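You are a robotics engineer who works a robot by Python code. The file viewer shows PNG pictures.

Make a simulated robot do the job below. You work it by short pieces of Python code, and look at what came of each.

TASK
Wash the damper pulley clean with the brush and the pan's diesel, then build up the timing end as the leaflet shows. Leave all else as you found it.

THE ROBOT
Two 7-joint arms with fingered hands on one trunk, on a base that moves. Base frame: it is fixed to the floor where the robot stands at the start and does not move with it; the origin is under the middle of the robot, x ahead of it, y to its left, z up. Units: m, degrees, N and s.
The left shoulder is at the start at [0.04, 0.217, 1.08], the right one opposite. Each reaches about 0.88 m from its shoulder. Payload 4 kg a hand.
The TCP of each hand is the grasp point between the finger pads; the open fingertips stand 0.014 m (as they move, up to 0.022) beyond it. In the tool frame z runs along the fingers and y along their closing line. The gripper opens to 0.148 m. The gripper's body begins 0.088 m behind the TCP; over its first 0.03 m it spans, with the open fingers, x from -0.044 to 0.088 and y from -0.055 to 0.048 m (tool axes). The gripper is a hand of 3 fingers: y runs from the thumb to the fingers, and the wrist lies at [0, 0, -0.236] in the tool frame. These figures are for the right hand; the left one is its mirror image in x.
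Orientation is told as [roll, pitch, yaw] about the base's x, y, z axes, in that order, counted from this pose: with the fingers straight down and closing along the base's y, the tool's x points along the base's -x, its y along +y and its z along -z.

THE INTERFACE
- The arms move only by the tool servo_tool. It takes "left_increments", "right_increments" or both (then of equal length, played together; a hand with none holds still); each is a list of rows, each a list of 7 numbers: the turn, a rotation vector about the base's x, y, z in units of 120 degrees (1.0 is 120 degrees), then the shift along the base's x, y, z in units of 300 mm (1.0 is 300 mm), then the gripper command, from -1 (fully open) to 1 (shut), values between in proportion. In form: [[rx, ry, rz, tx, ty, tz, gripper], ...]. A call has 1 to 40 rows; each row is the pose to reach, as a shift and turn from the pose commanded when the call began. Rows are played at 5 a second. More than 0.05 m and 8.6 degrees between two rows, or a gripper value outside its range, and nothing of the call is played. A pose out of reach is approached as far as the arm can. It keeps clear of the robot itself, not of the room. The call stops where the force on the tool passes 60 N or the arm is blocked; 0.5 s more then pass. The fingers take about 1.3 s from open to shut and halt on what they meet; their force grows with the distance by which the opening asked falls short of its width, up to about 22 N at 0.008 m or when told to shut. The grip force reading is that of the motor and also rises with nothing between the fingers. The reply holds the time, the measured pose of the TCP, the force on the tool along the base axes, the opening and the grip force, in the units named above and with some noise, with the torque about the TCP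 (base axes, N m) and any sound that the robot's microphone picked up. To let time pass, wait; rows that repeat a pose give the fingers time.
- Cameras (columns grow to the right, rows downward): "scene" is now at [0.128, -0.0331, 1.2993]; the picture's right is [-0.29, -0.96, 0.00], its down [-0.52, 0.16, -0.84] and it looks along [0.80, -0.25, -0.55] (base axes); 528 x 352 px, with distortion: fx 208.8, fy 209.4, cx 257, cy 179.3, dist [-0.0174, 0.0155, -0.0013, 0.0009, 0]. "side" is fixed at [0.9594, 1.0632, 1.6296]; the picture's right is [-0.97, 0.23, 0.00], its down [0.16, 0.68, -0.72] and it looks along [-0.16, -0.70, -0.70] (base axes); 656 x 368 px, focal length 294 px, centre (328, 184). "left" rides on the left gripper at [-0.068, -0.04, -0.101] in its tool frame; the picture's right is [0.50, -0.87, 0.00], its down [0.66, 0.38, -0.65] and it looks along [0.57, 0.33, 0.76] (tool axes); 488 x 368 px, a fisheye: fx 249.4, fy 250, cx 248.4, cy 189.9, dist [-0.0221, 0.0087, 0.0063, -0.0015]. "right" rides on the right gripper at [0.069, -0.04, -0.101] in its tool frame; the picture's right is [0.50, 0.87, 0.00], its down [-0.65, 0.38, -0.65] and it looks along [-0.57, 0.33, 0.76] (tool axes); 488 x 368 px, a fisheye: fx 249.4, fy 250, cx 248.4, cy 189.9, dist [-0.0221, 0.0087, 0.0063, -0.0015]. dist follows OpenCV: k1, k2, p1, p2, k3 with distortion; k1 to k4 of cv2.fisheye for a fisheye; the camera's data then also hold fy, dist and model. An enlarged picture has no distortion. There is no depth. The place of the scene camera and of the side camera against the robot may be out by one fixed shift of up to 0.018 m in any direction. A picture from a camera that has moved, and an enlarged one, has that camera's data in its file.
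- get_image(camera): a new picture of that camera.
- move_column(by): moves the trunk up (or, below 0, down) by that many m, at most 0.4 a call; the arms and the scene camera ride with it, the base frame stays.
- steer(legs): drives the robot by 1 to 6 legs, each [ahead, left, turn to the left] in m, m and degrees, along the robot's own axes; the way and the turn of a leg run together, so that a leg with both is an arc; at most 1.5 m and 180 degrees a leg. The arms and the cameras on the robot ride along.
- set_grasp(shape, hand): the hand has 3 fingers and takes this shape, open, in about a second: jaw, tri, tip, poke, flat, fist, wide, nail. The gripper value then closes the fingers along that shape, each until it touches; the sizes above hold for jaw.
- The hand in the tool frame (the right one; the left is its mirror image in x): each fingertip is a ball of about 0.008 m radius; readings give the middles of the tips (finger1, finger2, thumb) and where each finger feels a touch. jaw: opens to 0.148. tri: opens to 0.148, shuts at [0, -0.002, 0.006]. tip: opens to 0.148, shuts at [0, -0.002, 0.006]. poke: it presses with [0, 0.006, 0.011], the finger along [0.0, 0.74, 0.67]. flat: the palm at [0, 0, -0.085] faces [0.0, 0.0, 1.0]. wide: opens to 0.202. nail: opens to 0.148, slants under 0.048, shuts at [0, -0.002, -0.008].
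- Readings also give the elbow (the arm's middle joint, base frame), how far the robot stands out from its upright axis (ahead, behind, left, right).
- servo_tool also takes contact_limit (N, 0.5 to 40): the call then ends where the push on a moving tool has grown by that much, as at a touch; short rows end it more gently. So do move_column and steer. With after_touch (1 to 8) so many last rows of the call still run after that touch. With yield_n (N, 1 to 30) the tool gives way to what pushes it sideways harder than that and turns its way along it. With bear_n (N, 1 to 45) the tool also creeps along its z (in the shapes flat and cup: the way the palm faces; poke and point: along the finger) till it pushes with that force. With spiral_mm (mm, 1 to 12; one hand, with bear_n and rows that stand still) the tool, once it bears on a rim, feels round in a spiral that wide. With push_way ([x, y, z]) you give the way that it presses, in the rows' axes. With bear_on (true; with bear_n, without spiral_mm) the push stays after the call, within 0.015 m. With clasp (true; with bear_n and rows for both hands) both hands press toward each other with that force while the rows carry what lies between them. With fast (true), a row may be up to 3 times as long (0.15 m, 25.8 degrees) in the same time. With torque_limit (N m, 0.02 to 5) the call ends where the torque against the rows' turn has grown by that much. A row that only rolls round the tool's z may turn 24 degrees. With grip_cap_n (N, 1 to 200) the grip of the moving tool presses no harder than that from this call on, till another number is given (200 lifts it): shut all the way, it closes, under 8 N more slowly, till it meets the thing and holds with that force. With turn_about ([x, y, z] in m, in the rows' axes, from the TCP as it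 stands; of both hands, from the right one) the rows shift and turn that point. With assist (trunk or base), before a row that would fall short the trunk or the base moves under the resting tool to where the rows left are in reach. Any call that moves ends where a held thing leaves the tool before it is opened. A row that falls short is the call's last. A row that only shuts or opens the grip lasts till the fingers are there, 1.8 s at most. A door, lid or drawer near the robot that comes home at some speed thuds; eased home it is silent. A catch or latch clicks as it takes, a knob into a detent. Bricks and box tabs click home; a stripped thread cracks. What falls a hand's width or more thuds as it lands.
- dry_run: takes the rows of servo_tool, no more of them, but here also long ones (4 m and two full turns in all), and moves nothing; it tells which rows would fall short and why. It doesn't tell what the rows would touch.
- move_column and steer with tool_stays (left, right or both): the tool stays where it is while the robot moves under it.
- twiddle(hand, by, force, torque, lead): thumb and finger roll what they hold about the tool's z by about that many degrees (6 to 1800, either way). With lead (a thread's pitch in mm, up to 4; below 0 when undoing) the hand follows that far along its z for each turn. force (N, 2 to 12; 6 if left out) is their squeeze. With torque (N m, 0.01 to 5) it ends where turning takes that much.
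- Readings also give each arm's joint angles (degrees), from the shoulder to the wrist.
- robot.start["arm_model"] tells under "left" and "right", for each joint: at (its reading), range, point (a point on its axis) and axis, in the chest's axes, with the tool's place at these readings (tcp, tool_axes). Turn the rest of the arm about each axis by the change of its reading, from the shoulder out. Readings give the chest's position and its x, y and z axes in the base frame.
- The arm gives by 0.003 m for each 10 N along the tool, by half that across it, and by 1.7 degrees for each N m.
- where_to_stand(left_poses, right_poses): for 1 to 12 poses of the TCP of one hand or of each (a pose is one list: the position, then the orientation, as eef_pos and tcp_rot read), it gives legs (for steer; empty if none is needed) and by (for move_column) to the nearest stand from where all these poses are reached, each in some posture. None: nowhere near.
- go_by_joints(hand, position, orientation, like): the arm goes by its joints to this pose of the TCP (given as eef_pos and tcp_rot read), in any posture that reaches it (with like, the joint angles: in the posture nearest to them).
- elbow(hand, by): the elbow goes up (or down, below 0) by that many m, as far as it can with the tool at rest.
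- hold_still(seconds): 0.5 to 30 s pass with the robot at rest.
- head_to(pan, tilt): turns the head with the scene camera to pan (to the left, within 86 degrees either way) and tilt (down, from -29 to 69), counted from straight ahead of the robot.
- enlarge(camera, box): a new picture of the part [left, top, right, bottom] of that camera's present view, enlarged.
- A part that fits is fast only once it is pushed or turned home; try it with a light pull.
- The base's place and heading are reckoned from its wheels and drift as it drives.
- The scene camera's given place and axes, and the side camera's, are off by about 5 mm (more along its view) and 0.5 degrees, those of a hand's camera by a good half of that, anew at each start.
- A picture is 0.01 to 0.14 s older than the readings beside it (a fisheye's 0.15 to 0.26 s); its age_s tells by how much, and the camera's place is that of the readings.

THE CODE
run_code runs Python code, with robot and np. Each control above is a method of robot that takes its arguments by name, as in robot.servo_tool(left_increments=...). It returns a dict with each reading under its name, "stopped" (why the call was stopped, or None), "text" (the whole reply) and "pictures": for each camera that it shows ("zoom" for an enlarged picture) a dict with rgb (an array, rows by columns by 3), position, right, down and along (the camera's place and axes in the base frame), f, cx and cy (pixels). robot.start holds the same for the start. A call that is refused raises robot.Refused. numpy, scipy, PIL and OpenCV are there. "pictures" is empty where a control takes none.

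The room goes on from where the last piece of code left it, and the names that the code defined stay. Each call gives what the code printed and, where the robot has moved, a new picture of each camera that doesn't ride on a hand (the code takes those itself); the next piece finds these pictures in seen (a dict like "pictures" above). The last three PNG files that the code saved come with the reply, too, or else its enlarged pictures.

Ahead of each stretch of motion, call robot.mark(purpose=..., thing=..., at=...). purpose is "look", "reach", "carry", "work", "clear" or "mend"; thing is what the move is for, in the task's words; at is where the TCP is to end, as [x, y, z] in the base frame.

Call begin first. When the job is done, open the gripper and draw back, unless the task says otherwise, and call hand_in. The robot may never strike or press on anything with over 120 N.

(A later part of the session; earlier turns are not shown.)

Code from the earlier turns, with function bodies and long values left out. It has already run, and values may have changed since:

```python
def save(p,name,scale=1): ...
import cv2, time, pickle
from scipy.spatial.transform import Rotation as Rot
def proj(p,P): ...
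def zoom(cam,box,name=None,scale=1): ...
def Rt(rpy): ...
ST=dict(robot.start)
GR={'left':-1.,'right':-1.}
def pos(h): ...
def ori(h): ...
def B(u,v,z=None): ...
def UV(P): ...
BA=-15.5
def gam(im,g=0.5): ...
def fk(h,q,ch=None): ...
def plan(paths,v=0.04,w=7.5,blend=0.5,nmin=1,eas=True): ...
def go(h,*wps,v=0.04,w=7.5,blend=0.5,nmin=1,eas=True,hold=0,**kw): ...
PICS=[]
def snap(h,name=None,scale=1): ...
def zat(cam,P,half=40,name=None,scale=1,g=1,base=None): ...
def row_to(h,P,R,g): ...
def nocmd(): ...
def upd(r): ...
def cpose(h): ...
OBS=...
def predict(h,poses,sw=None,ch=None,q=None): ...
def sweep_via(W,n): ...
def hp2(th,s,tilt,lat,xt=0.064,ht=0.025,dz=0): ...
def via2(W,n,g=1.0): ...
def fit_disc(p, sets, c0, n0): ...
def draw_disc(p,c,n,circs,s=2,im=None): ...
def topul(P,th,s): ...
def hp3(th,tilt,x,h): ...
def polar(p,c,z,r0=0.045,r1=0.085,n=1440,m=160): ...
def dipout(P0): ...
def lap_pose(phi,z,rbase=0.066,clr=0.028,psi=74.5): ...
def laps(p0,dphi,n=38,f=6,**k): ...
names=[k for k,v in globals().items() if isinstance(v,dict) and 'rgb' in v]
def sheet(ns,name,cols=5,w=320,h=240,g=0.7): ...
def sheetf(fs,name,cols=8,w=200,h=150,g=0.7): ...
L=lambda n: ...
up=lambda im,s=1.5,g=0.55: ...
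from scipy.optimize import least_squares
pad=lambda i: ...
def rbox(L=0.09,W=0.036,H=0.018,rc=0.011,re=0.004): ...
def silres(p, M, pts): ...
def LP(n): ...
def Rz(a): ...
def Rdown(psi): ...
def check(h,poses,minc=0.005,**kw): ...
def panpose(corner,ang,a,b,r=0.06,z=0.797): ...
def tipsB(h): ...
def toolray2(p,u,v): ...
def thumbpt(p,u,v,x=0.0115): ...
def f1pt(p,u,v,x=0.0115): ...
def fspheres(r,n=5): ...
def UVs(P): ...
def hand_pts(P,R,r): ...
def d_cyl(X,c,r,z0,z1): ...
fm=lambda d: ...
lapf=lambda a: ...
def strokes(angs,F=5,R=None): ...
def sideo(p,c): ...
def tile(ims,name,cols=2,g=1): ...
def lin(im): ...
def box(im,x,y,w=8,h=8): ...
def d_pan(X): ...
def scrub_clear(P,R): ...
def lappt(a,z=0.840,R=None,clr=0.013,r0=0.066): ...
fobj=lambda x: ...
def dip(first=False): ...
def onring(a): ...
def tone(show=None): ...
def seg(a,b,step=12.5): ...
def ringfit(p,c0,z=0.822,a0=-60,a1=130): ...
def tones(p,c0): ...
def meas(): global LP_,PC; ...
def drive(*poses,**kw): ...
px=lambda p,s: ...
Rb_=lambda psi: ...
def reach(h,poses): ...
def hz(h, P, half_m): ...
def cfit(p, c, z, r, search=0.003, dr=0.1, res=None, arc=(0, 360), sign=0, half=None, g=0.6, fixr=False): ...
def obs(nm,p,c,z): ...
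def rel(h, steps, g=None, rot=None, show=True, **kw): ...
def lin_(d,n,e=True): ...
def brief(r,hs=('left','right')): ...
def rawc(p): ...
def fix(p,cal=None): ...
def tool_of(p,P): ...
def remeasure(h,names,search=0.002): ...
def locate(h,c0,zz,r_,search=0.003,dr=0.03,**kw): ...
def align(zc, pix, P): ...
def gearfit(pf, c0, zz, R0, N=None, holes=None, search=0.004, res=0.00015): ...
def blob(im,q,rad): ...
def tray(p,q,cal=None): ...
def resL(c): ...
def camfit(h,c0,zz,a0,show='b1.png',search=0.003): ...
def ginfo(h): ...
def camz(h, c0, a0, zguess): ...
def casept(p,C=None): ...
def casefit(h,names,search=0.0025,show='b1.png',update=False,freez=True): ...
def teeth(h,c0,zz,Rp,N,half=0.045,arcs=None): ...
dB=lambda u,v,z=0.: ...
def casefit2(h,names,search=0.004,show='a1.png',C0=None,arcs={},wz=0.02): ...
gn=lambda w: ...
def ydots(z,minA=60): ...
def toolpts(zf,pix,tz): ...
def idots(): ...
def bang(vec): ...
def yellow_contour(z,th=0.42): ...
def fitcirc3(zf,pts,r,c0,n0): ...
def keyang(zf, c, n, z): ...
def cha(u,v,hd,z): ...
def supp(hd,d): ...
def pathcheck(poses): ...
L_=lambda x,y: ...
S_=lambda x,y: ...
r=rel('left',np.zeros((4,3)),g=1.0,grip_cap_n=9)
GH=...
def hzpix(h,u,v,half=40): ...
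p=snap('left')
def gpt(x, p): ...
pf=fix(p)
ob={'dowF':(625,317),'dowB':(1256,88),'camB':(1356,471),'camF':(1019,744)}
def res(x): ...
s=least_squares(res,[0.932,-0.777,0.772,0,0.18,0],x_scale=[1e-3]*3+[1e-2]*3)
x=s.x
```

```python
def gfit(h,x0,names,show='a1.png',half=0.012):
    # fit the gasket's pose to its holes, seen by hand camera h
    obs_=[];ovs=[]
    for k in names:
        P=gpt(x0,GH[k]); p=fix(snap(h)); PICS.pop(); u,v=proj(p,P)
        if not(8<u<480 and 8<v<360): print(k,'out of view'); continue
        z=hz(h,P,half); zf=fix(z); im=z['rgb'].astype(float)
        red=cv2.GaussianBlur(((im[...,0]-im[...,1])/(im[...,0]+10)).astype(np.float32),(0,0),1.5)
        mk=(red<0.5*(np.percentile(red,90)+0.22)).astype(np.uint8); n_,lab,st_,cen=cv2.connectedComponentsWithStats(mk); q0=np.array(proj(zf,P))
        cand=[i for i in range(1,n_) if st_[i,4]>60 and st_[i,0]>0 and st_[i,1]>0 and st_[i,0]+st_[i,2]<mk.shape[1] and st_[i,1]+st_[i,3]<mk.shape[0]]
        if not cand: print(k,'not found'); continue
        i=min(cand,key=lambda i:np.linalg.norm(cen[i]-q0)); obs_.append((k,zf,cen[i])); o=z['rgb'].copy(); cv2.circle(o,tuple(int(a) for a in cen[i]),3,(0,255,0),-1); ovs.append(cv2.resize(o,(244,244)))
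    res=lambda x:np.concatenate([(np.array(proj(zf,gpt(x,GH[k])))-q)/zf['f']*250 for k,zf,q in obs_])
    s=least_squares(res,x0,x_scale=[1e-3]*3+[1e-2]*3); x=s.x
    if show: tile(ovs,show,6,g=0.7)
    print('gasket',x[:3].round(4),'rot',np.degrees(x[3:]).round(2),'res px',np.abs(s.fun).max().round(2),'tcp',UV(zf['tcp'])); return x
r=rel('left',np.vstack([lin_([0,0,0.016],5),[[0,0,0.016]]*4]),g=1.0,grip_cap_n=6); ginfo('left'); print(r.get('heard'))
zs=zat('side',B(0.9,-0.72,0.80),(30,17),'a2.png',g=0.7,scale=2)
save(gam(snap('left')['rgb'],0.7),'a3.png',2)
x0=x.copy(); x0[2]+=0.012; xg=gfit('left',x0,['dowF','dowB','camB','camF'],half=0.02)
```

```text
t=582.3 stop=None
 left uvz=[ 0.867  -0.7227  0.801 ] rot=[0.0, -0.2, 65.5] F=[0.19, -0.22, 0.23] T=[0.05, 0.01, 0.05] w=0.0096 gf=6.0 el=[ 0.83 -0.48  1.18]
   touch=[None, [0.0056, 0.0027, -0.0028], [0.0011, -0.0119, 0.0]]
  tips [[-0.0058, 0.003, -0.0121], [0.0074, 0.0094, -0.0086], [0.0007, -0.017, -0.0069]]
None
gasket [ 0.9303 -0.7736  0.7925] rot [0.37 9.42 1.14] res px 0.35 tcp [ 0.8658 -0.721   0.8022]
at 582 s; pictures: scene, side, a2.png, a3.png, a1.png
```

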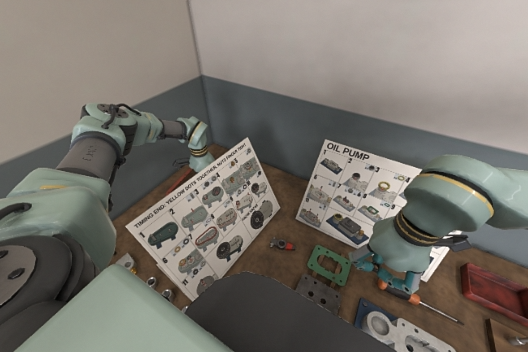

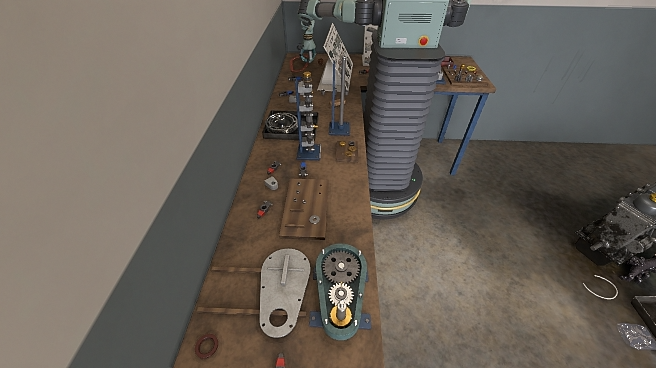

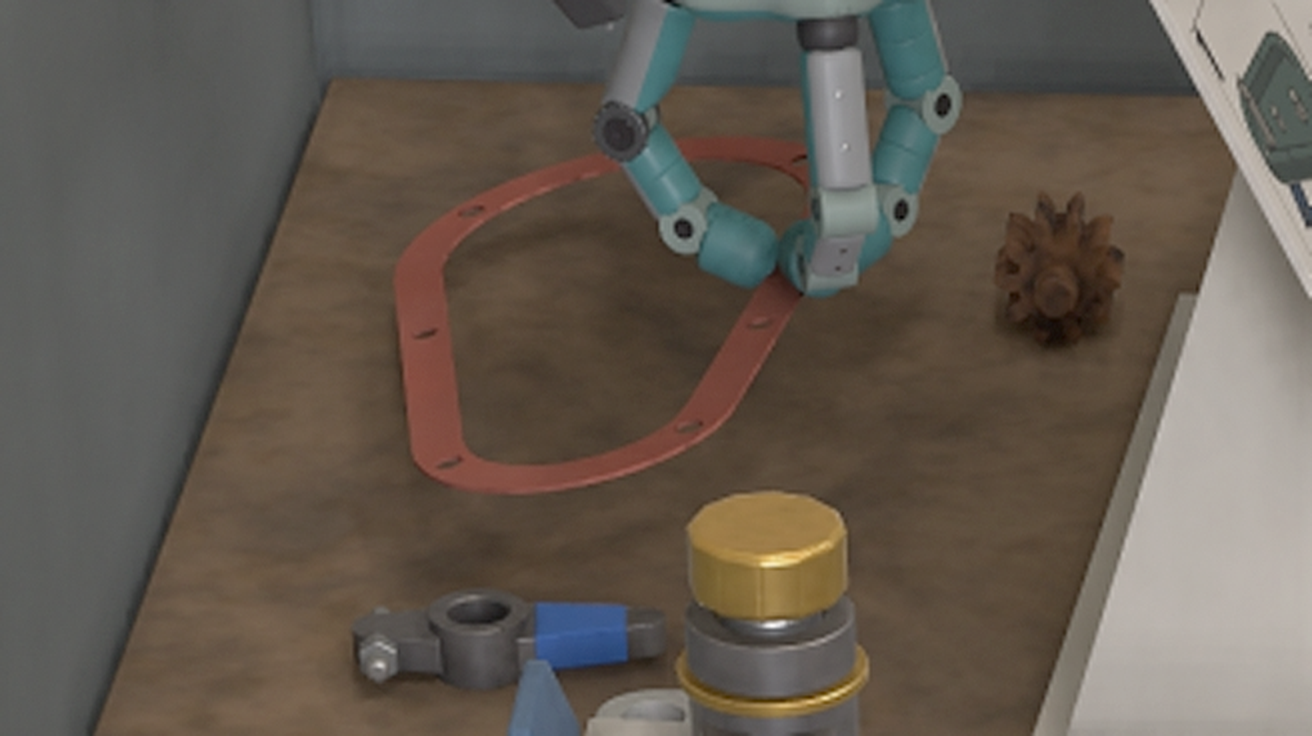

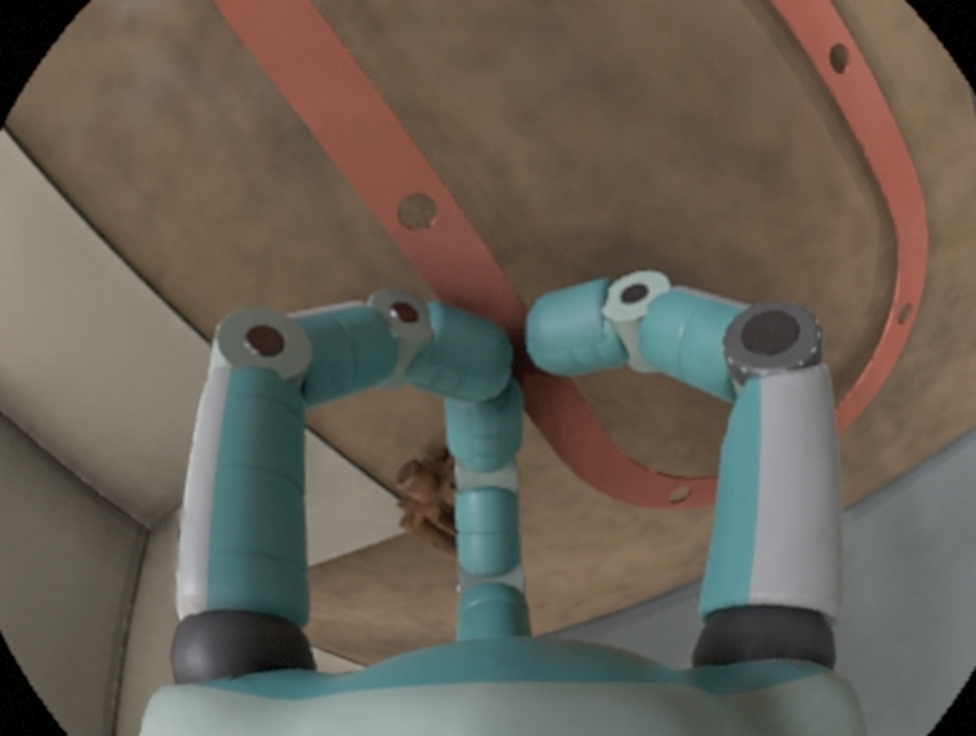

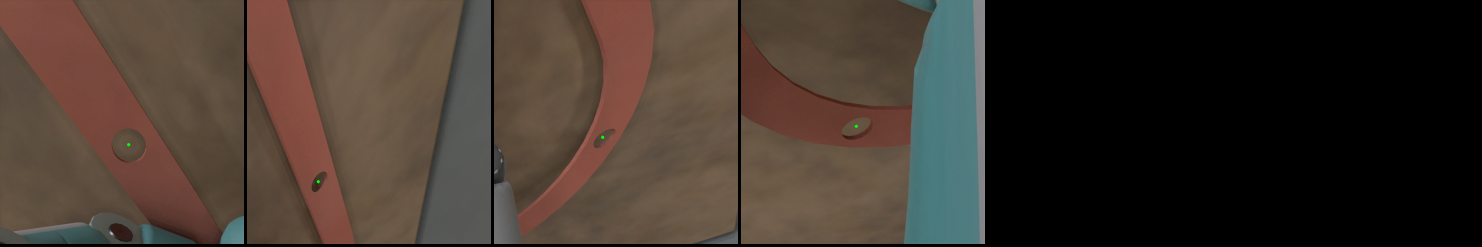

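```python
import inspect
ps=snap('scene'); pd=snap('side'); pl=snap('left'); pr=snap('right')
tile([up(ps['rgb'],1.5,0.7),up(pd['rgb'],1.3,0.7),up(pl['rgb'],1.5,0.7),up(pr['rgb'],1.5,0.7)],'a1.png',2)
print({k:v for k,v in ST.items() if k not in('text','pictures')})
```

```text
{'stopped': None, 't': 582.3, 'left_eef_pos': [0.6423, -0.9281, 0.801], 'left_tcp_rot': [0.0, -0.2, 65.5], 'left_ft_force': [-0.8, -1.2, -0.8], 'left_ft_torque': [0.05, 0.01, 0.05], 'left_gripper_width': 0.0096, 'left_gripper_force': 6.0, 'left_shape': 'nail', 'left_fingertips': [[-0.0058, 0.003, -0.0121], [0.0074, 0.0094, -0.0086], [0.0007, -0.017, -0.0069]], 'left_joint angles': [81.7, 55.0, -117.2, 59.9, -94.8, 68.6, 61.7], 'left_elbow': [0.6739, -0.6849, 1.1793], 'right_eef_pos': [0.089, -0.6573, 0.9805], 'right_tcp_rot': [-0.3, 0.0, -15.7], 'right_ft_force': [-0.4, -0.3, 0.2], 'right_ft_torque': [-0.01, 0.0, 0.0], 'right_gripper_width': 0.0144, 'right_gripper_force': 6.8, 'right_shape': 'nail', 'right_fingertips': [[0.0116, 0.007, -0.0091], [-0.0135, 0.0068, -0.0072], [-0.0005, -0.0145, -0.009]], 'right_joint angles': [95.0, 27.0, -97.5, 126.1, -120.8, 100.1, 70.7], 'right_elbow': [-0.1843, -0.5996, 1.2512], 'trunk travel left (down, up)': [-0.396, 0.109], 'robot x, y, heading': [0.2464, -0.3136, -103.0], 'stands out': [0.565, 0.276, 0.598, 0.417], 'chest position': [0.2477, -0.3166, 1.2264], 'chest axes': [[-0.224, -0.9746, -0.0045], [0.9746, -0.224, -0.0015], [0.0004, -0.0047, 1.0]], 'head pan, tilt': [30.1, 45.1], 'arm_model': {'left': {'at': [113.86, 18.57, -92.3, 97.51, -104.03, 112.77, -47.95], 'range': [[-66.0, 170.0], [-23.0, 147.0], [-147.0, 147.0], [2.0, 144.0], [-164.0, 164.0], [-164.0, 164.0], [-172.0, 172.0]], 'point': [[0.0354, 0.1477, 0.0008], [0.0354, 0.2179, 0.0007], [0.1303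, 0.2528, 0.0431], [0.3607, 0.3058, 0.1448], [0.4047, 0.2244, 0.1605], [0.4408, 0.0392, 0.1686], [0.4412, 0.0391, 0.1136]], 'axis': [[0.0, -1.0, 0.0012], [-0.4083, 0.0011, 0.9129], [-0.8653, -0.3189, -0.3867], [0.3963, 0.037, -0.9174], [-0.191, 0.9806, -0.043], [0.5757, 0.6442, 0.5035], [-0.0075, 0.0016, 1.0]], 'slides': [False, False, False, False, False, False, False], 'tcp': [0.4426, 0.0388, -0.0671], 'tool_axes': [[-1.0, -0.0009, -0.0075], [-0.0008, 1.0, -0.0016], [0.0075, -0.0016, -1.0]]}, 'right': {'at': [101.38, 58.49, -71.81, 126.18, -121.14, 138.86, 109.11], 'range': [[-66.0, 170.0], [-23.0, 147.0], [-147.0, 147.0], [2.0, 144.0], [-164.0, 164.0], [-164.0, 164.0], [-172.0, 172.0]], 'point': [[0.0354, -0.1451, 0.0011], [0.0354, -0.2153, 0.0012], [0.0915, -0.3087, 0.0129], [0.2444, -0.5117, 0.0541], [0.2953, -0.4431, 0.0931], [0.3496, -0.2723, 0.1526], [0.35, -0.2724, 0.0976]], 'axis': [[0.0, -1.0, 0.0012], [0.2015, -0.0012, -0.9795], [0.5119, -0.8524, 0.1063], [-0.4521, -0.1621, 0.8771], [0.2874, 0.9044, 0.3152], [-0.2797, 0.8174, -0.5036], [0.0075, -0.0016, -1.0]], 'slides': [False, False, False, False, False, False, False], 'tcp': [0.3514, -0.2727, -0.0831], 'tool_axes': [[-1.0, 0.0, -0.0075], [0.0, 1.0, -0.0016], [0.0075, -0.0016, -1.0]]}}, "left joints allow a turn about the tool's z of": [230.0, -110.0], "right joints allow a turn about the tool's z of": [130.0, -250.0], 'right hand out of reach, approached as far as the arm can': 'row 4 (row 4: joint 4 at its end (1 is at the shoulder); short by 0.02 m and 0.0 degrees)', 'taken': '', 'left_mean force': [0.19, -0.22, 0.23], 'right_mean force': [0.02, -0.01, 0.02], 'right_touch': [[0.0074, 0.0064, -0.0023], [-0.0101, 0.0015, -0.0008], [-0.0022, -0.0103, -0.0014]], 'stopped in row 8 (right hand)': "the force on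 the tool changed by as much as was asked; the commanded pose now lies on the row's line, as far along as the tool got", 'stopped in row 2 (right hand)': "the force on the tool changed by as much as was asked; the commanded pose now lies on the row's line, as far along as the tool got", 'stopped in row 40 (right hand)': 'the held thing left the tool; the commanded pose is now the measured one', '_mean_left': True, 'left_touch': [None, [0.0056, 0.0027, -0.0028], [0.0011, -0.0119, 0.0]], '_mean_right': True, 'stopped in row 5 (right hand)': "the force on the tool changed by as much as was asked; the commanded pose now lies on the row's line, as far along as the tool got", 'stopped in row 7 (right hand)': "the force on the tool changed by as much as was asked; the commanded pose now lies on the row's line, as far along as the tool got", 'stopped in row 9 (right hand)': "the force on the tool changed by as much as was asked; the commanded pose now lies on the row's line, as far along as the tool got", 'stopped in row 6 (right hand)': "the force on the tool changed by as much as was asked; the commanded pose now lies on the row's line, as far along as the tool got", 'stops so far': '2, the hardest at 67 N', 'stopped in row 4 (right hand)': "the force on the tool changed by as much as was asked; the commanded pose now lies on the row's line, as far along as the tool got", 'stopped in row 3 (right hand)': "the force on the tool changed by as much as was asked; the commanded pose now lies on the row's line, as far along as the tool got", 'stopped in row 19 (right hand)': 'the held thing left the tool; the commanded pose is now the measured one', 'heard': 'snap', 'stopped in row 10 (left hand)': "the force on the tool changed by as much as was asked; the commanded pose now lies on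 the row's line, as far along as the tool got", 'stopped in row 6 (left hand)': "the force on the tool changed by as much as was asked; the commanded pose now lies on the row's line, as far along as the tool got", 'stopped in row 1 (left hand)': 'the held thing left the tool; the commanded pose is now the measured one', 'stopped in row 4 (left hand)': "the force on the tool changed by as much as was asked; the commanded pose now lies on the row's line, as far along as the tool got", 'stopped in row 8 (left hand)': 'the held thing left the tool; the commanded pose is now the measured one', 'stopped in row 5 (left hand)': "the force on the tool changed by as much as was asked; the commanded pose now lies on the row's line, as far along as the tool got", 'stopped in row 9 (left hand)': "the force on the tool changed by as much as was asked; the commanded pose now lies on the row's line, as far along as the tool got", 'the trunk leant on something, up to 16 N': '', 'stopped in leg 1': "the robot was blocked (the scanner: something stands in the base's way); the commanded pose is now the measured one", 'the trunk leant on something, up to 10 N': '', 'the trunk leant on something, up to 6 N': ''}
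at 582 s; pictures: a1.png
```

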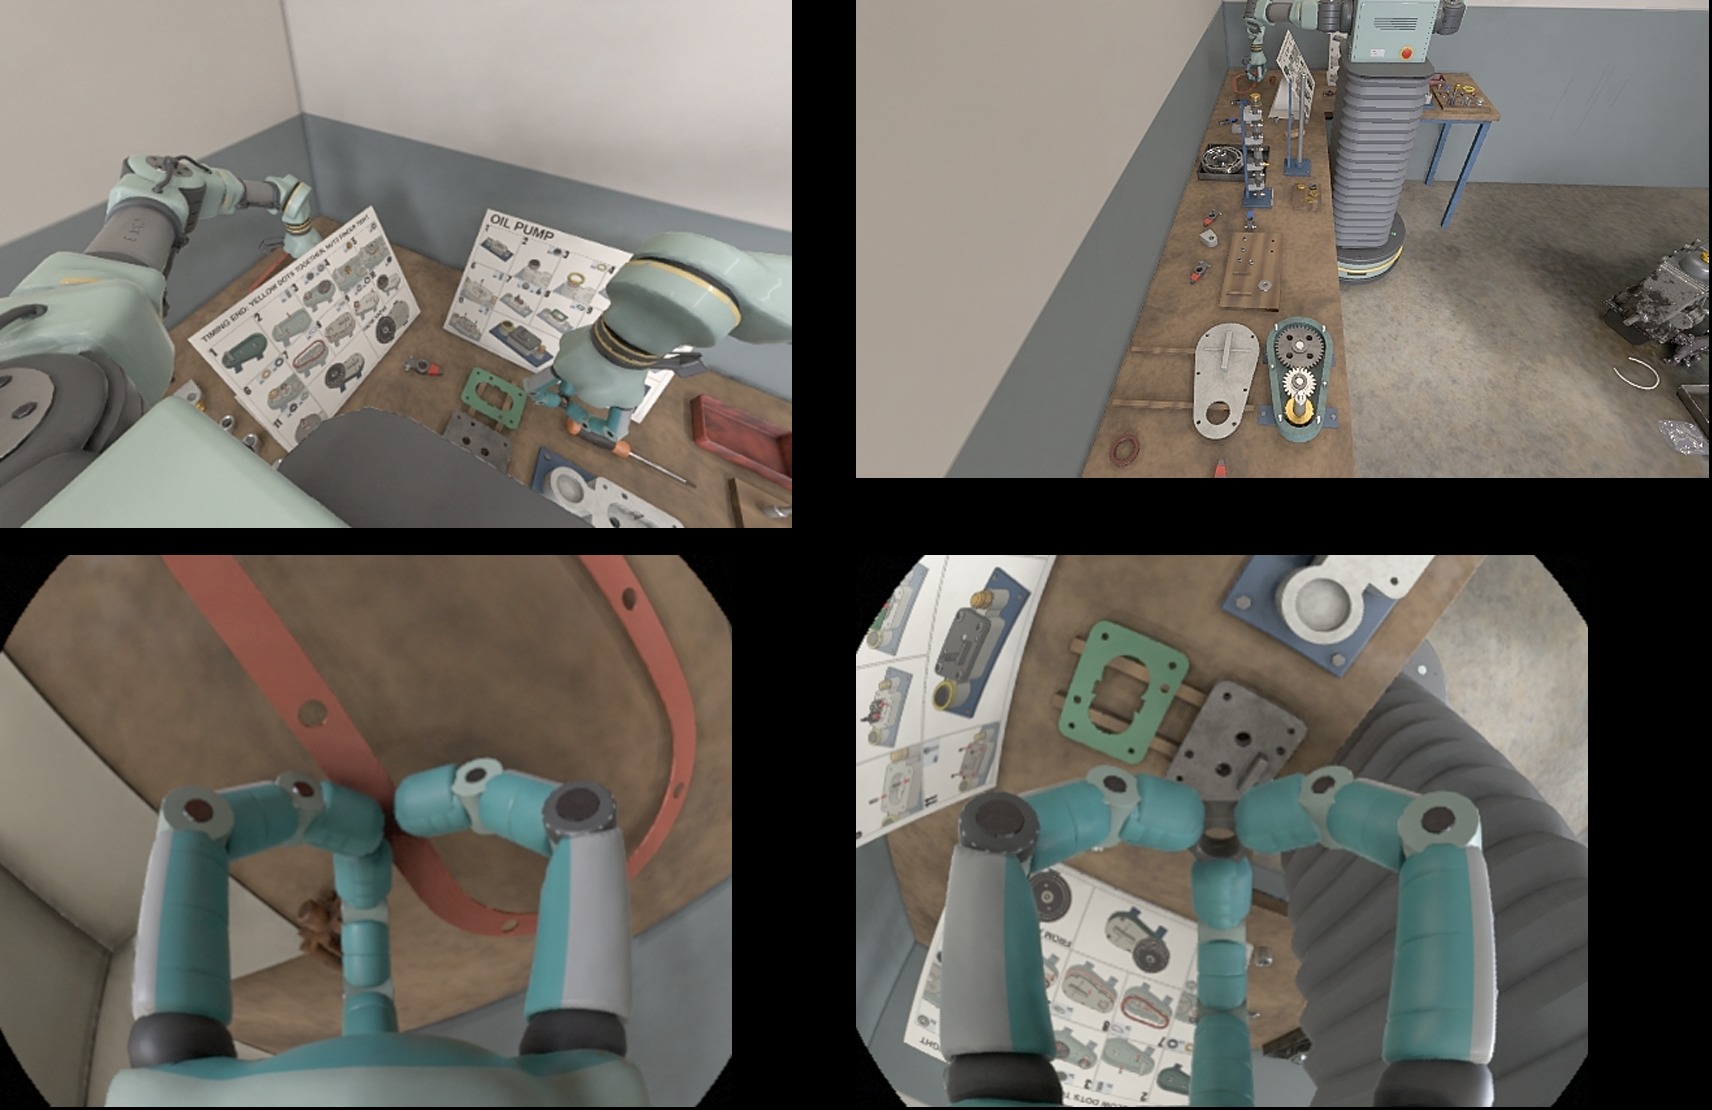

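```python
P0,R0=cpose('left'); print(UV(P0), OBS)
q=predict('left',[(P0+[0,0,dz],R0) for dz in(0.05,0.1,0.2,0.28)])
q=predict('left',[(B(0.80,-0.66,1.10),R0),(B(0.70,-0.62,1.10),R0),(B(0.62,-0.60,1.10),R0)],q=q)
def dry(h,*wps,**kw):
    pl=plan({h:wps},**kw); L=pl[h]; n=len(L); idx=range(n) if n<=40 else [int(j) for j in np.linspace(0,n-1,40)]
    r=robot.dry_run(**{h+'_increments':[row_to(h,L[j][0],L[j][1],np.clip(L[j][2],-1,1)) for j in idx]}); print(n,' | '.join(l for l in r['text'].split('\n') if 'fingertips at' not in l))
dry('left',(P0+[0,0,0.28],R0,1.0),(B(0.70,-0.62,1.10),R0,1.0))
print(GR)
```

```text
[ 0.867  -0.7227  0.801 ] {'pole': (array([ 0.6013, -0.1668,  0.77  ]), array([ 0.6013, -0.1668,  1.138 ]), 0.011), 'strip': (array([ 0.6408, -0.1777,  0.77  ]), array([ 0.6408, -0.1777,  1.135 ]), 0.013), 'pattern': (array([ 0.8003, -0.0144,  0.77  ]), array([ 0.8003, -0.0144,  1.12  ]), 0.052), 'leafL': (array([ 0.4708, -0.5249,  0.765 ]), array([ 0.6108, -0.5741,  1.027 ]), 0.004), 'leafT': (array([ 0.6108, -0.5741,  1.027 ]), array([ 0.4702, -0.9689,  1.027 ]), 0.004), 'leaf2': (array([ 0.4039, -0.7139,  0.765 ]), array([ 0.5439, -0.7631,  1.027 ]), 0.004), 'pumpL': (array([ 0.2654, -0.8841,  0.765 ]), array([ 0.2275, -1.0282,  1.027 ]), 0.004), 'pumpM': (array([ 0.196 , -0.8648,  0.765 ]), array([ 0.1562, -1.0084,  1.027 ]), 0.004)}
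[ 0.867  -0.7227  0.851 ] q [  91.   56. -123.   65.  -95.   72.  115.] err 0.000 sw 29 el [ 0.84 -0.47  1.21] (np.float64(0.088), 'hand-leafT')
[ 0.867  -0.7227  0.901 ] q [ 101.   57. -129.   68.  -94.   76.  114.] err 0.000 sw 29 el [ 0.85 -0.47  1.25] (np.float64(0.088), 'hand-leafT')
[ 0.867  -0.7227  1.001 ] q [ 119.   56. -140.   71.  -92.   86.  110.] err 0.000 sw 29 el [ 0.84 -0.45  1.31] (np.float64(0.106), 'hand-leafT')
[ 0.867  -0.7227  1.081 ] q [ 129.   53. -145.   68.  -90.   95.  103.] err 0.000 sw 29 el [ 0.83 -0.45  1.35] (np.float64(0.113), 'wrist-wall')
[ 0.8  -0.66  1.1 ] q [ 143.   60. -147.   95.  -97.   97.  121.] err 0.000 sw 21 el [ 0.86 -0.39  1.37] (np.float64(0.121), 'elbow-wall')
[ 0.7  -0.62  1.1 ] q [ 148.   56. -147.  115.  -93.   90.  144.] err 0.000 sw 24 el [ 0.84 -0.39  1.4 ] (np.float64(0.116), 'hand-leafT')
[ 0.62 -0.6   1.1 ] q [ 146.   48. -142.  125.  -87.   81.  162.] err 0.000 sw 29 el [ 0.81 -0.42  1.43] (np.float64(0.145), 'hand-leafT')
16 every row is in reach
{'left': 1.0, 'right': 1.0}
at 582 s; pictures: scene, side
```

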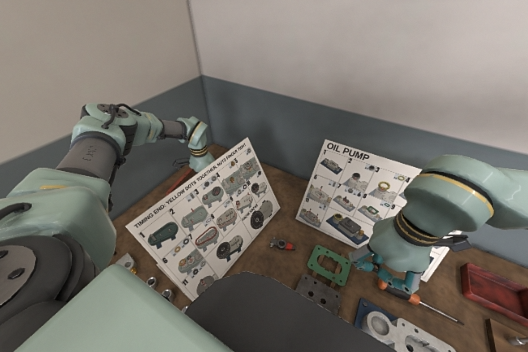

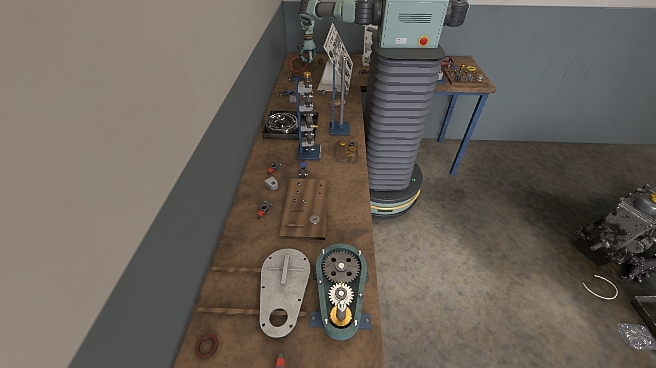

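```python
robot.mark(purpose='carry',thing='red gasket',at=[float(x) for x in B(0.553,0.89,0.84)])
r=go('left',(P0+[0,0,0.04],R0,1.0),v=0.015,hold=3)
x0=xg.copy(); x0[2]+=0.04
xg2=gfit('left',x0,['crB','camB','camF','dowB','dowF','crF'])
print(ST['left_fingertips'])
```

```text
t=585.2 stop=None
 left uvz=[ 0.8665 -0.7212  0.8401] rot=[0.3, 0.1, 0.2] F=[0.07, -0.17, -0.13] T=[0.03, -0.02, -0.01] w=0.0096 gf=5.9 el=[ 0.84 -0.47  1.2 ]
   touch=[None, [0.0049, 0.0031, -0.003], [0.0006, -0.0119, 0.0001]]
camB out of view
dowB out of view
dowF not found
crF not found
gasket [ 0.9317 -0.8069  0.8343] rot [-17.1   16.16 -16.57] res px 0.0 tcp [ 0.8666 -0.7203  0.8402]
[[-0.0058, 0.003, -0.0121], [0.0074, 0.0094, -0.0086], [0.0007, -0.017, -0.0069]]
at 585 s; pictures: scene, side, a1.png
```

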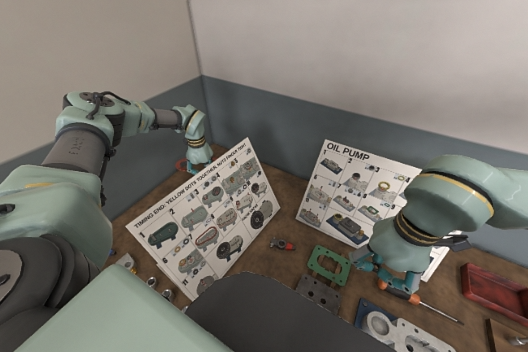

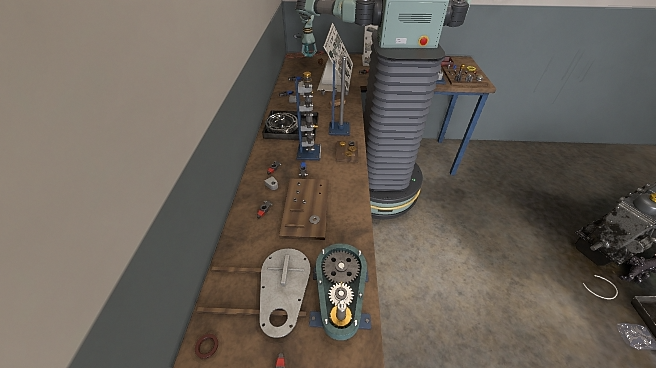

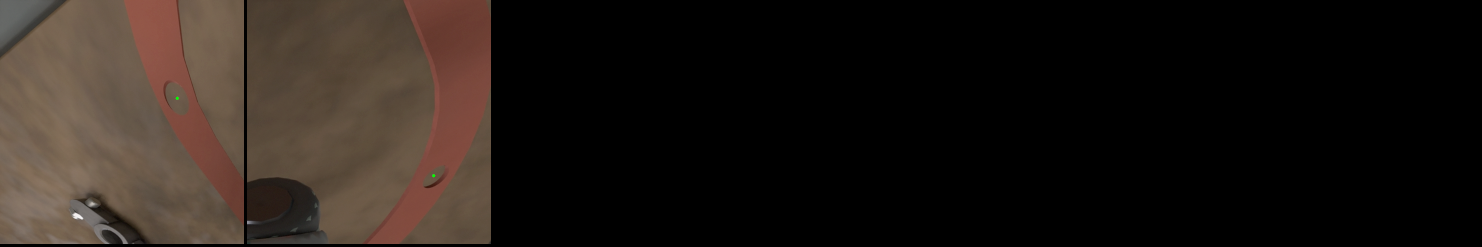

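```python
print(R0)
pl=snap('left'); 
z1=zat('side',B(0.87,-0.72,0.85),half=(50,35)); z2=zat('scene',B(0.87,-0.72,0.85),half=(70,50))
tile([up(pl['rgb'],1.5,0.7),up(z1['rgb'],1.2,0.7),up(z2['rgb'],1.2,0.7)],'a1.png',2)
```

```text
[[ 0.4617 -0.887   0.0078]
 [-0.887  -0.4618 -0.0014]
 [ 0.0048 -0.0062 -1.    ]]
at 585 s; pictures: a1.png
```

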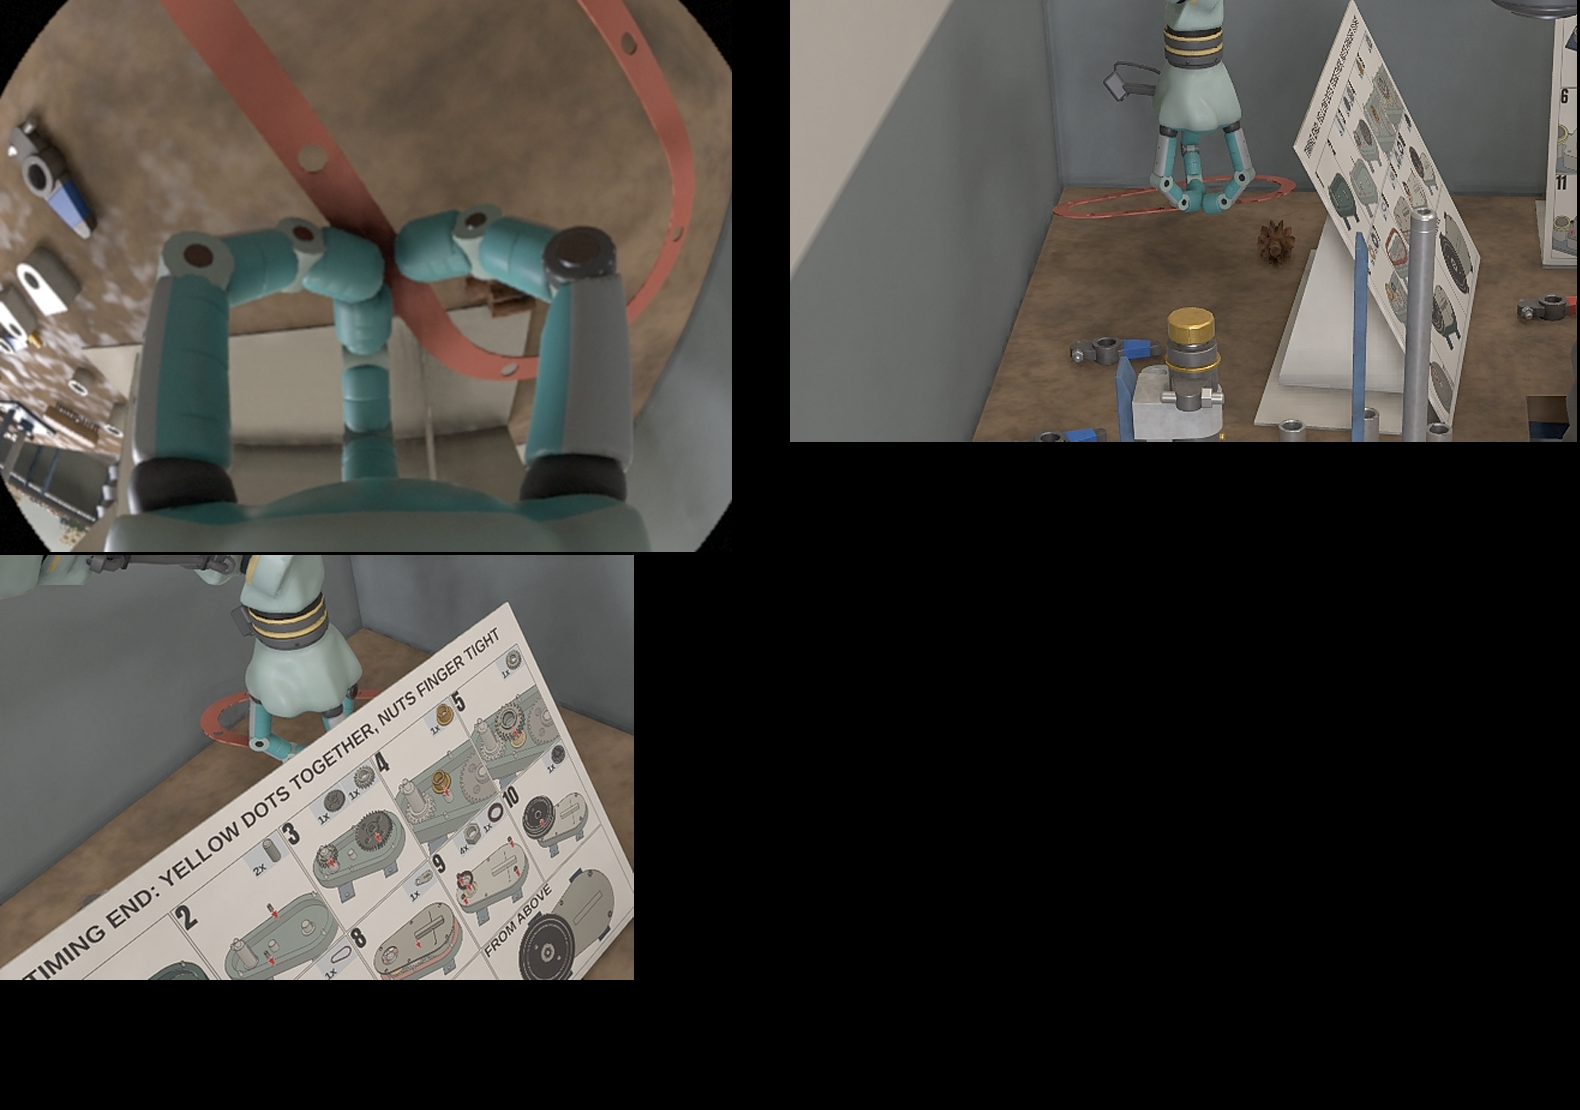

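```python
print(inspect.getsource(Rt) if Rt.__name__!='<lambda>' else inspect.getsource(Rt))
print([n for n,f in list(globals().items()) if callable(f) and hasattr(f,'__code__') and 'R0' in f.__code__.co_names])
R0=np.diag([-1.,1,-1])
def Rt(rpy,_R=np.diag([-1.,1,-1])): return Rot.from_euler('xyz',rpy,degrees=True).as_matrix()@_R
def rpy_of(R,_R=np.diag([-1.,1,-1])): return Rot.from_matrix(R@_R).as_euler('xyz',degrees=True)
nocmd()
pf=fix(snap('left')); print(pf['Rt'].round(3), ori('left').round(3), fk('left',np.array(ST['left_joint angles']))[1].round(3))
# globals that helper functions rely on
used=set()
for n,f in list(globals().items()):
    if callable(f) and hasattr(f,'__code__'):
        def names(c):
            s=set(c.co_names)
            for k in c.co_consts:
                if hasattr(k,'co_names'): s|=names(k)
            return s
        used|={x for x in names(f.__code__) if x in globals() and not callable(globals()[x]) and not inspect.ismodule(globals()[x])}
print(sorted(used))
```

```text
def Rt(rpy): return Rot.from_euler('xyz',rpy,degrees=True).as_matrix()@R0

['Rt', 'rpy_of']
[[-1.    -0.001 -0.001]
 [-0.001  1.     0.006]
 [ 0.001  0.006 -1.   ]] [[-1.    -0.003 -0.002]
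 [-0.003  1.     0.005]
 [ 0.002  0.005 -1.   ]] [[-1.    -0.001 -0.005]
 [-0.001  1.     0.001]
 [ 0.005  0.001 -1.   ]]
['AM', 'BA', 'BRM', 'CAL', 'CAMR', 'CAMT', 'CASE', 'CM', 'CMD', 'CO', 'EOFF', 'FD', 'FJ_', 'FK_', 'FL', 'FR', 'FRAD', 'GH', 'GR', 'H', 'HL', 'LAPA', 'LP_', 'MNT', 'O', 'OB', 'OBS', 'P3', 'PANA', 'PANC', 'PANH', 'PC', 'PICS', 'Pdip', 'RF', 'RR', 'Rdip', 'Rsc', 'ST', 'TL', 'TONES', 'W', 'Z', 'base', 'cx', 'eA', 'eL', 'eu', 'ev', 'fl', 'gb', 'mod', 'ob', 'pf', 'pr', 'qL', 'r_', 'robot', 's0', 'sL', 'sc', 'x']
at 585 s; pictures: none, as the robot has not moved
```

```python
RB=Rot.from_euler('z',BA,degrees=True).as_matrix()
def g_to_hand(x,tcp,R):
    return R.T@(B(*x[:3])-tcp), R.T@RB@Rot.from_rotvec(x[3:]).as_matrix()
def g_from_hand(gh,tcp,R):
    return np.r_[UVx(tcp+R@gh[0]),Rot.from_matrix(RB.T@R@gh[1]).as_rotvec()]
UVx=lambda P:RB.T@np.array(P,float)
GHD=g_to_hand(xg,np.array([0.6423,-0.9281,0.801]),Rt([0,-0.2,65.5]))
pf_=fix(snap('left'))
xg2=gfit('left',g_from_hand(GHD,pf_['tcp'],pf_['Rt']),['crB','camB','camF','dowB','dowF','crF'])
GHD2=g_to_hand(xg2,pf_['tcp'],pf_['Rt'])
print(GHD[0],GHD2[0],Rot.from_matrix(GHD2[1]@GHD[1].T).as_rotvec(degrees=True))
```

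```text
crB out of view
crF out of view
gasket [ 0.8457 -0.8008  0.8298] rot [  5.99   8.7  -64.03] res px 0.46 tcp [ 0.8666 -0.7203  0.8402]
[ 0.0404 -0.0706  0.0083] [ 0.0417 -0.0721  0.01  ] [-0.2089 -0.1367 -0.1326]
at 585 s; pictures: a1.png
```

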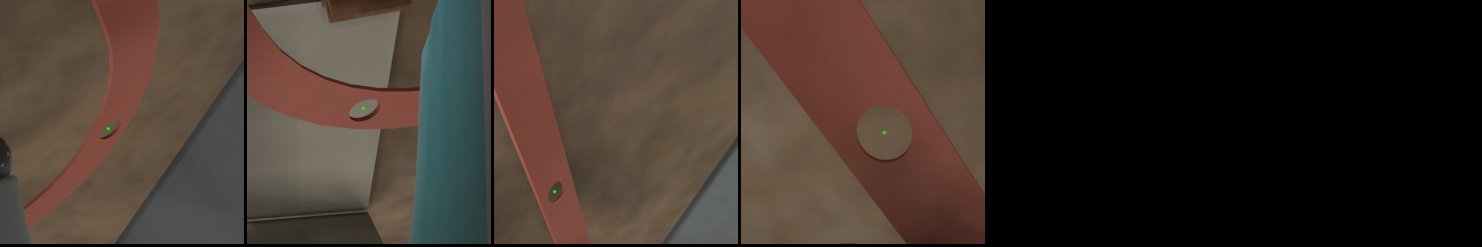

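```python
print({k:v for k,v in ST.items() if 'allow' in k}, ST['left_joint angles'])
def wdist(h,P,st,z):
    c,A=cha(*st,z); s=c+A@np.array([0.0354,0.2166*(1 if h=='left' else -1),0]); return np.linalg.norm(np.array(P)+[0,0,0.236]-s)
qq=np.array(ST['left_joint angles']); 
for j4 in(2,10,20,30,40,60):
    qq[3]=j4; pts=fk('left',qq)[2]; print(j4,np.linalg.norm(pts[5]-pts[1]).round(3),end='; ')
print()
for st in[(0.2266,0.7875,-1),(0.24,0.80,-10),(0.24,0.80,-15),(0.24,0.82,-20),(0.24,0.78,-20),(0.24,0.85,-25)]:
    for z in(1.14,1.08):
        print(st,z,'seal %.3f'%wdist('left',B(0.965,1.045,0.765),st,z),'gask %.3f'%wdist('left',B(0.553,0.89,0.83),st,z),'nuts',[round(wdist('right',B(*n,0.78),st,z),3) for n in((0.794,0.538),(0.79,0.448))],'studs',[round(wdist('right',B(*n,0.85),st,z),3) for n in((0.65,1.003),(0.67,0.797),(0.557,0.797))],'cover %.3f'%wdist('right',B(0.785,0.86,0.79),st,z),'%.3f'%wdist('left',B(0.785,0.86,0.79),st,z))
```

```text
{"left joints allow a turn about the tool's z of": [160.0, -170.0], "right joints allow a turn about the tool's z of": [130.0, -250.0]} [87.7, 57.5, -118.7, 64.5, -97.1, 73.0, -3.3]
2 0.644; 10 0.646; 20 0.644; 30 0.637; 40 0.626; 60 0.589; 
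(0.2266, 0.7875, -1) 1.14 seal 0.710 gask 0.314 nuts [np.float64(0.547), np.float64(0.556)] studs [np.float64(0.584), np.float64(0.47), np.float64(0.376)] cover 0.608 0.547
(0.2266, 0.7875, -1) 1.08 seal 0.701 gask 0.305 nuts [np.float64(0.537), np.float64(0.546)] studs [np.float64(0.581), np.float64(0.467), np.float64(0.372)] cover 0.600 0.538
(0.24, 0.8, -10) 1.14 seal 0.664 gask 0.274 nuts [np.float64(0.568), np.float64(0.578)] studs [np.float64(0.591), np.float64(0.484), np.float64(0.387)] cover 0.622 0.504
(0.24, 0.8, -10) 1.08 seal 0.655 gask 0.264 nuts [np.float64(0.558), np.float64(0.568)] studs [np.float64(0.588), np.float64(0.481), np.float64(0.383)] cover 0.614 0.494
(0.24, 0.8, -15) 1.14 seal 0.648 gask 0.255 nuts [np.float64(0.587), np.float64(0.596)] studs [np.float64(0.604), np.float64(0.5), np.float64(0.402)] cover 0.639 0.485
(0.24, 0.8, -15) 1.08 seal 0.637 gask 0.245 nuts [np.float64(0.577), np.float64(0.587)] studs [np.float64(0.601), np.float64(0.498), np.float64(0.399)] cover 0.631 0.475
(0.24, 0.82, -20) 1.14 seal 0.630 gask 0.246 nuts [np.float64(0.607), np.float64(0.62)] studs [np.float64(0.602), np.float64(0.509), np.float64(0.407)] cover 0.646 0.473
(0.24, 0.82, -20) 1.08 seal 0.620 gask 0.235 nuts [np.float64(0.598), np.float64(0.611)] studs [np.float64(0.6), np.float64(0.506), np.float64(0.404)] cover 0.639 0.462
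(0.24, 0.78, -20) 1.14 seal 0.634 gask 0.229 nuts [np.float64(0.604), np.float64(0.611)] studs [np.float64(0.63), np.float64(0.525), np.float64(0.428)] cover 0.663 0.462
(0.24, 0.78, -20) 1.08 seal 0.623 gask 0.218 nuts [np.float64(0.595), np.float64(0.602)] studs [np.float64(0.627), np.float64(0.522), np.float64(0.424)] cover 0.656 0.451
(0.24, 0.85, -25) 1.14 seal 0.614 gask 0.244 nuts [np.float64(0.63), np.float64(0.647)] studs [np.float64(0.595), np.float64(0.514), np.float64(0.409)] cover 0.651 0.465
(0.24, 0.85, -25) 1.08 seal 0.603 gask 0.233 nuts [np.float64(0.621), np.float64(0.638)] studs [np.float64(0.592), np.float64(0.512), np.float64(0.406)] cover 0.643 0.454
at 585 s; pictures: none, as the robot has not moved
```

```python
Pa,Ra=cpose('left')
wps=[(B(0.867,-0.715,1.07),Rb_(15.5),1.0),(B(0.80,-0.70,1.12),Rb_(12),1.0),(B(0.545,-0.66,1.12),Rb_(-5.5),1.0)]
q=predict('left',[(a,b) for a,b,_ in wps])
dry('left',*wps,v=0.03)
pathcheck([(0.205,0.08,-88),(0.14,0.52,-88),(0.12,0.72,-20)])
```

```text
[ 0.867 -0.715  1.07 ] q [ 128.   56. -143.   71.  -92.   95.  -13.] err 0.000 sw 27 el [ 0.84 -0.44  1.34] (np.float64(0.066), 'cam-wall')
[ 0.8  -0.7   1.12] q [ 139.   53. -147.   84.  -90.   97.   -5.] err 0.000 sw 27 el [ 0.83 -0.42  1.39] (np.float64(0.135), 'cam-wall')
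[ 0.545 -0.66   1.12 ] q [ 132.   38. -125.  112.  -88.   89.   26.] err 0.000 sw 27 el [ 0.76 -0.49  1.42] (np.float64(0.197), 'cam-leafT')
21 every row is in reach
[  0.205   0.08  -88.   ] gap bench 0.017 side 0.029 legs 0.077 umin 0.20
[  0.14   0.52 -88.  ] gap bench 0.133 side 0.348 legs 0.070 umin 0.14
[  0.12   0.72 -20.  ] gap bench 0.107 side 0.781 legs 0.151 umin 0.12
at 585 s; pictures: scene, side
```

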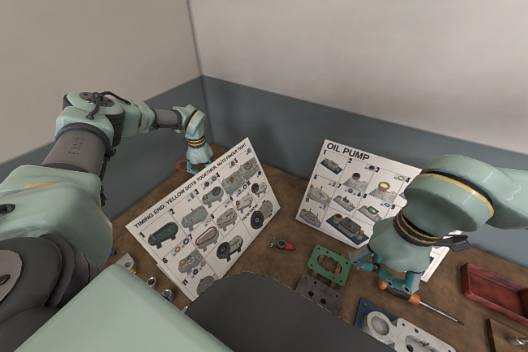

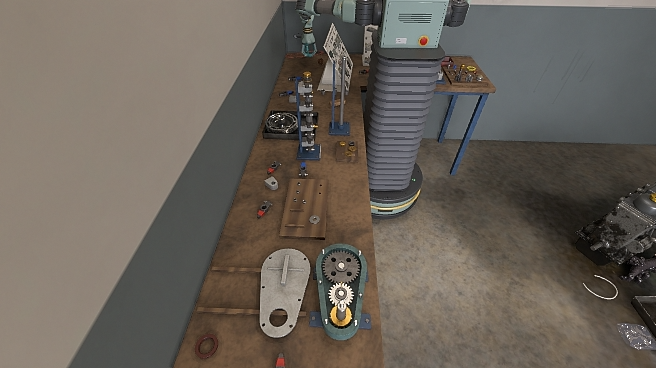

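```python
r=go('left',*wps,v=0.03,hold=2)
pf_=fix(snap('left','a2.png'))
xg2=gfit('left',g_from_hand(GHD2,pf_['tcp'],pf_['Rt']),['camB','camF','dowB','dowF'])
GHD3=g_to_hand(xg2,pf_['tcp'],pf_['Rt'])
print(GHD3[0],Rot.from_matrix(GHD3[1]@GHD2[1].T).as_rotvec(degrees=True))
```

```text
t=590.4 stop=None
 left uvz=[ 0.5436 -0.6618  1.1218] rot=[-0.3, 0.0, -21.4] F=[-0.38, -0.11, -0.06] T=[0.02, 0.01, 0.01] w=0.0095 gf=6.3 el=[ 0.78 -0.51  1.36]
   touch=[None, [0.0042, 0.0033, -0.0035], [0.0019, -0.0126, -0.0004]]
gasket [ 0.4954 -0.7283  1.1106] rot [  9.71   7.17 -85.42] res px 0.5 tcp [ 0.5441 -0.661   1.1229]
[ 0.0414 -0.0719  0.0127] [-1.7289 -1.3836  0.1425]
at 590 s; pictures: scene, side, a2.png, a1.png
```

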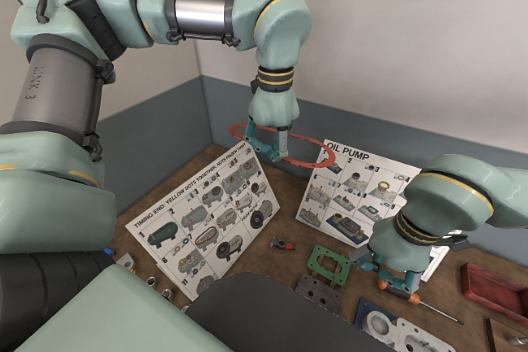

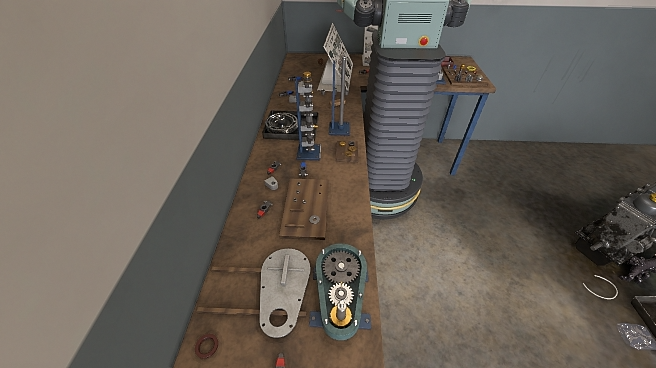

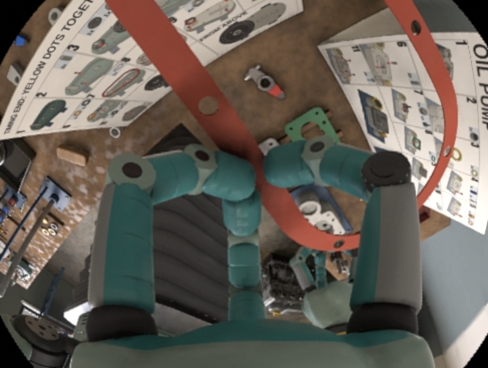

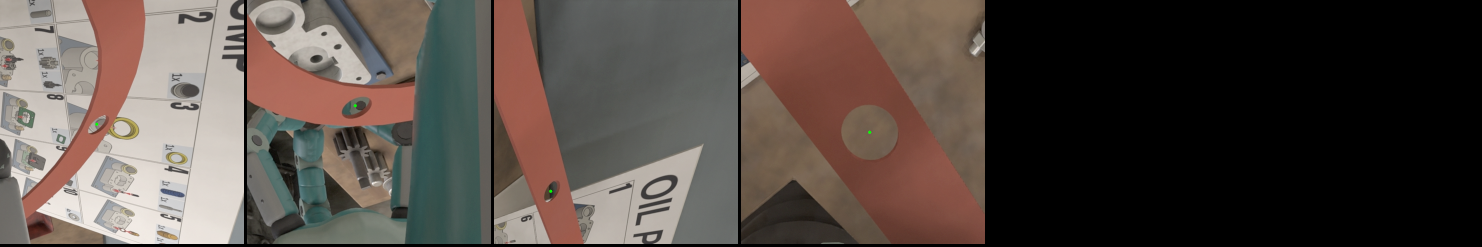

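```python
r=upd(robot.hold_still(seconds=3)); brief(r,('left',))
def gcheck(names=('camB','camF','dowB','dowF')):
    global GHD3
    pf_=fix(snap('left','a2.png'))
    x=gfit('left',g_from_hand(GHD3,pf_['tcp'],pf_['Rt']),names)
    g=g_to_hand(x,pf_['tcp'],pf_['Rt'])
    print(g[0],'change',Rot.from_matrix(g[1]@GHD3[1].T).as_rotvec(degrees=True),'tilt',np.degrees(np.arccos(-g[1][2,2]))); GHD3=g; return x
gcheck(); print(ST['left_fingertips'])
```

```text
t=593.4 stop=None
 left uvz=[ 0.5445 -0.6616  1.1211] rot=[-0.3, 0.0, -21.3] F=[-0.02, 0.1, -0.22] T=[0.05, 0.01, -0.03] w=0.0095 gf=5.8 el=[ 0.78 -0.5   1.36]
   touch=[None, [0.0043, 0.0032, -0.0027], [0.0013, -0.0124, -0.0001]]
gasket [ 0.4969 -0.7277  1.11  ] rot [  9.79   7.08 -85.38] res px 0.45 tcp [ 0.5455 -0.6604  1.1224]
[ 0.0413 -0.0719  0.0127] change [-0.0114 -0.0558  0.0057] tilt 11.294667756298193
[[-0.0058, 0.003, -0.0121], [0.0069, 0.0074, -0.0092], [0.0007, -0.017, -0.0069]]
at 593 s; pictures: scene, side, a2.png, a1.png
```

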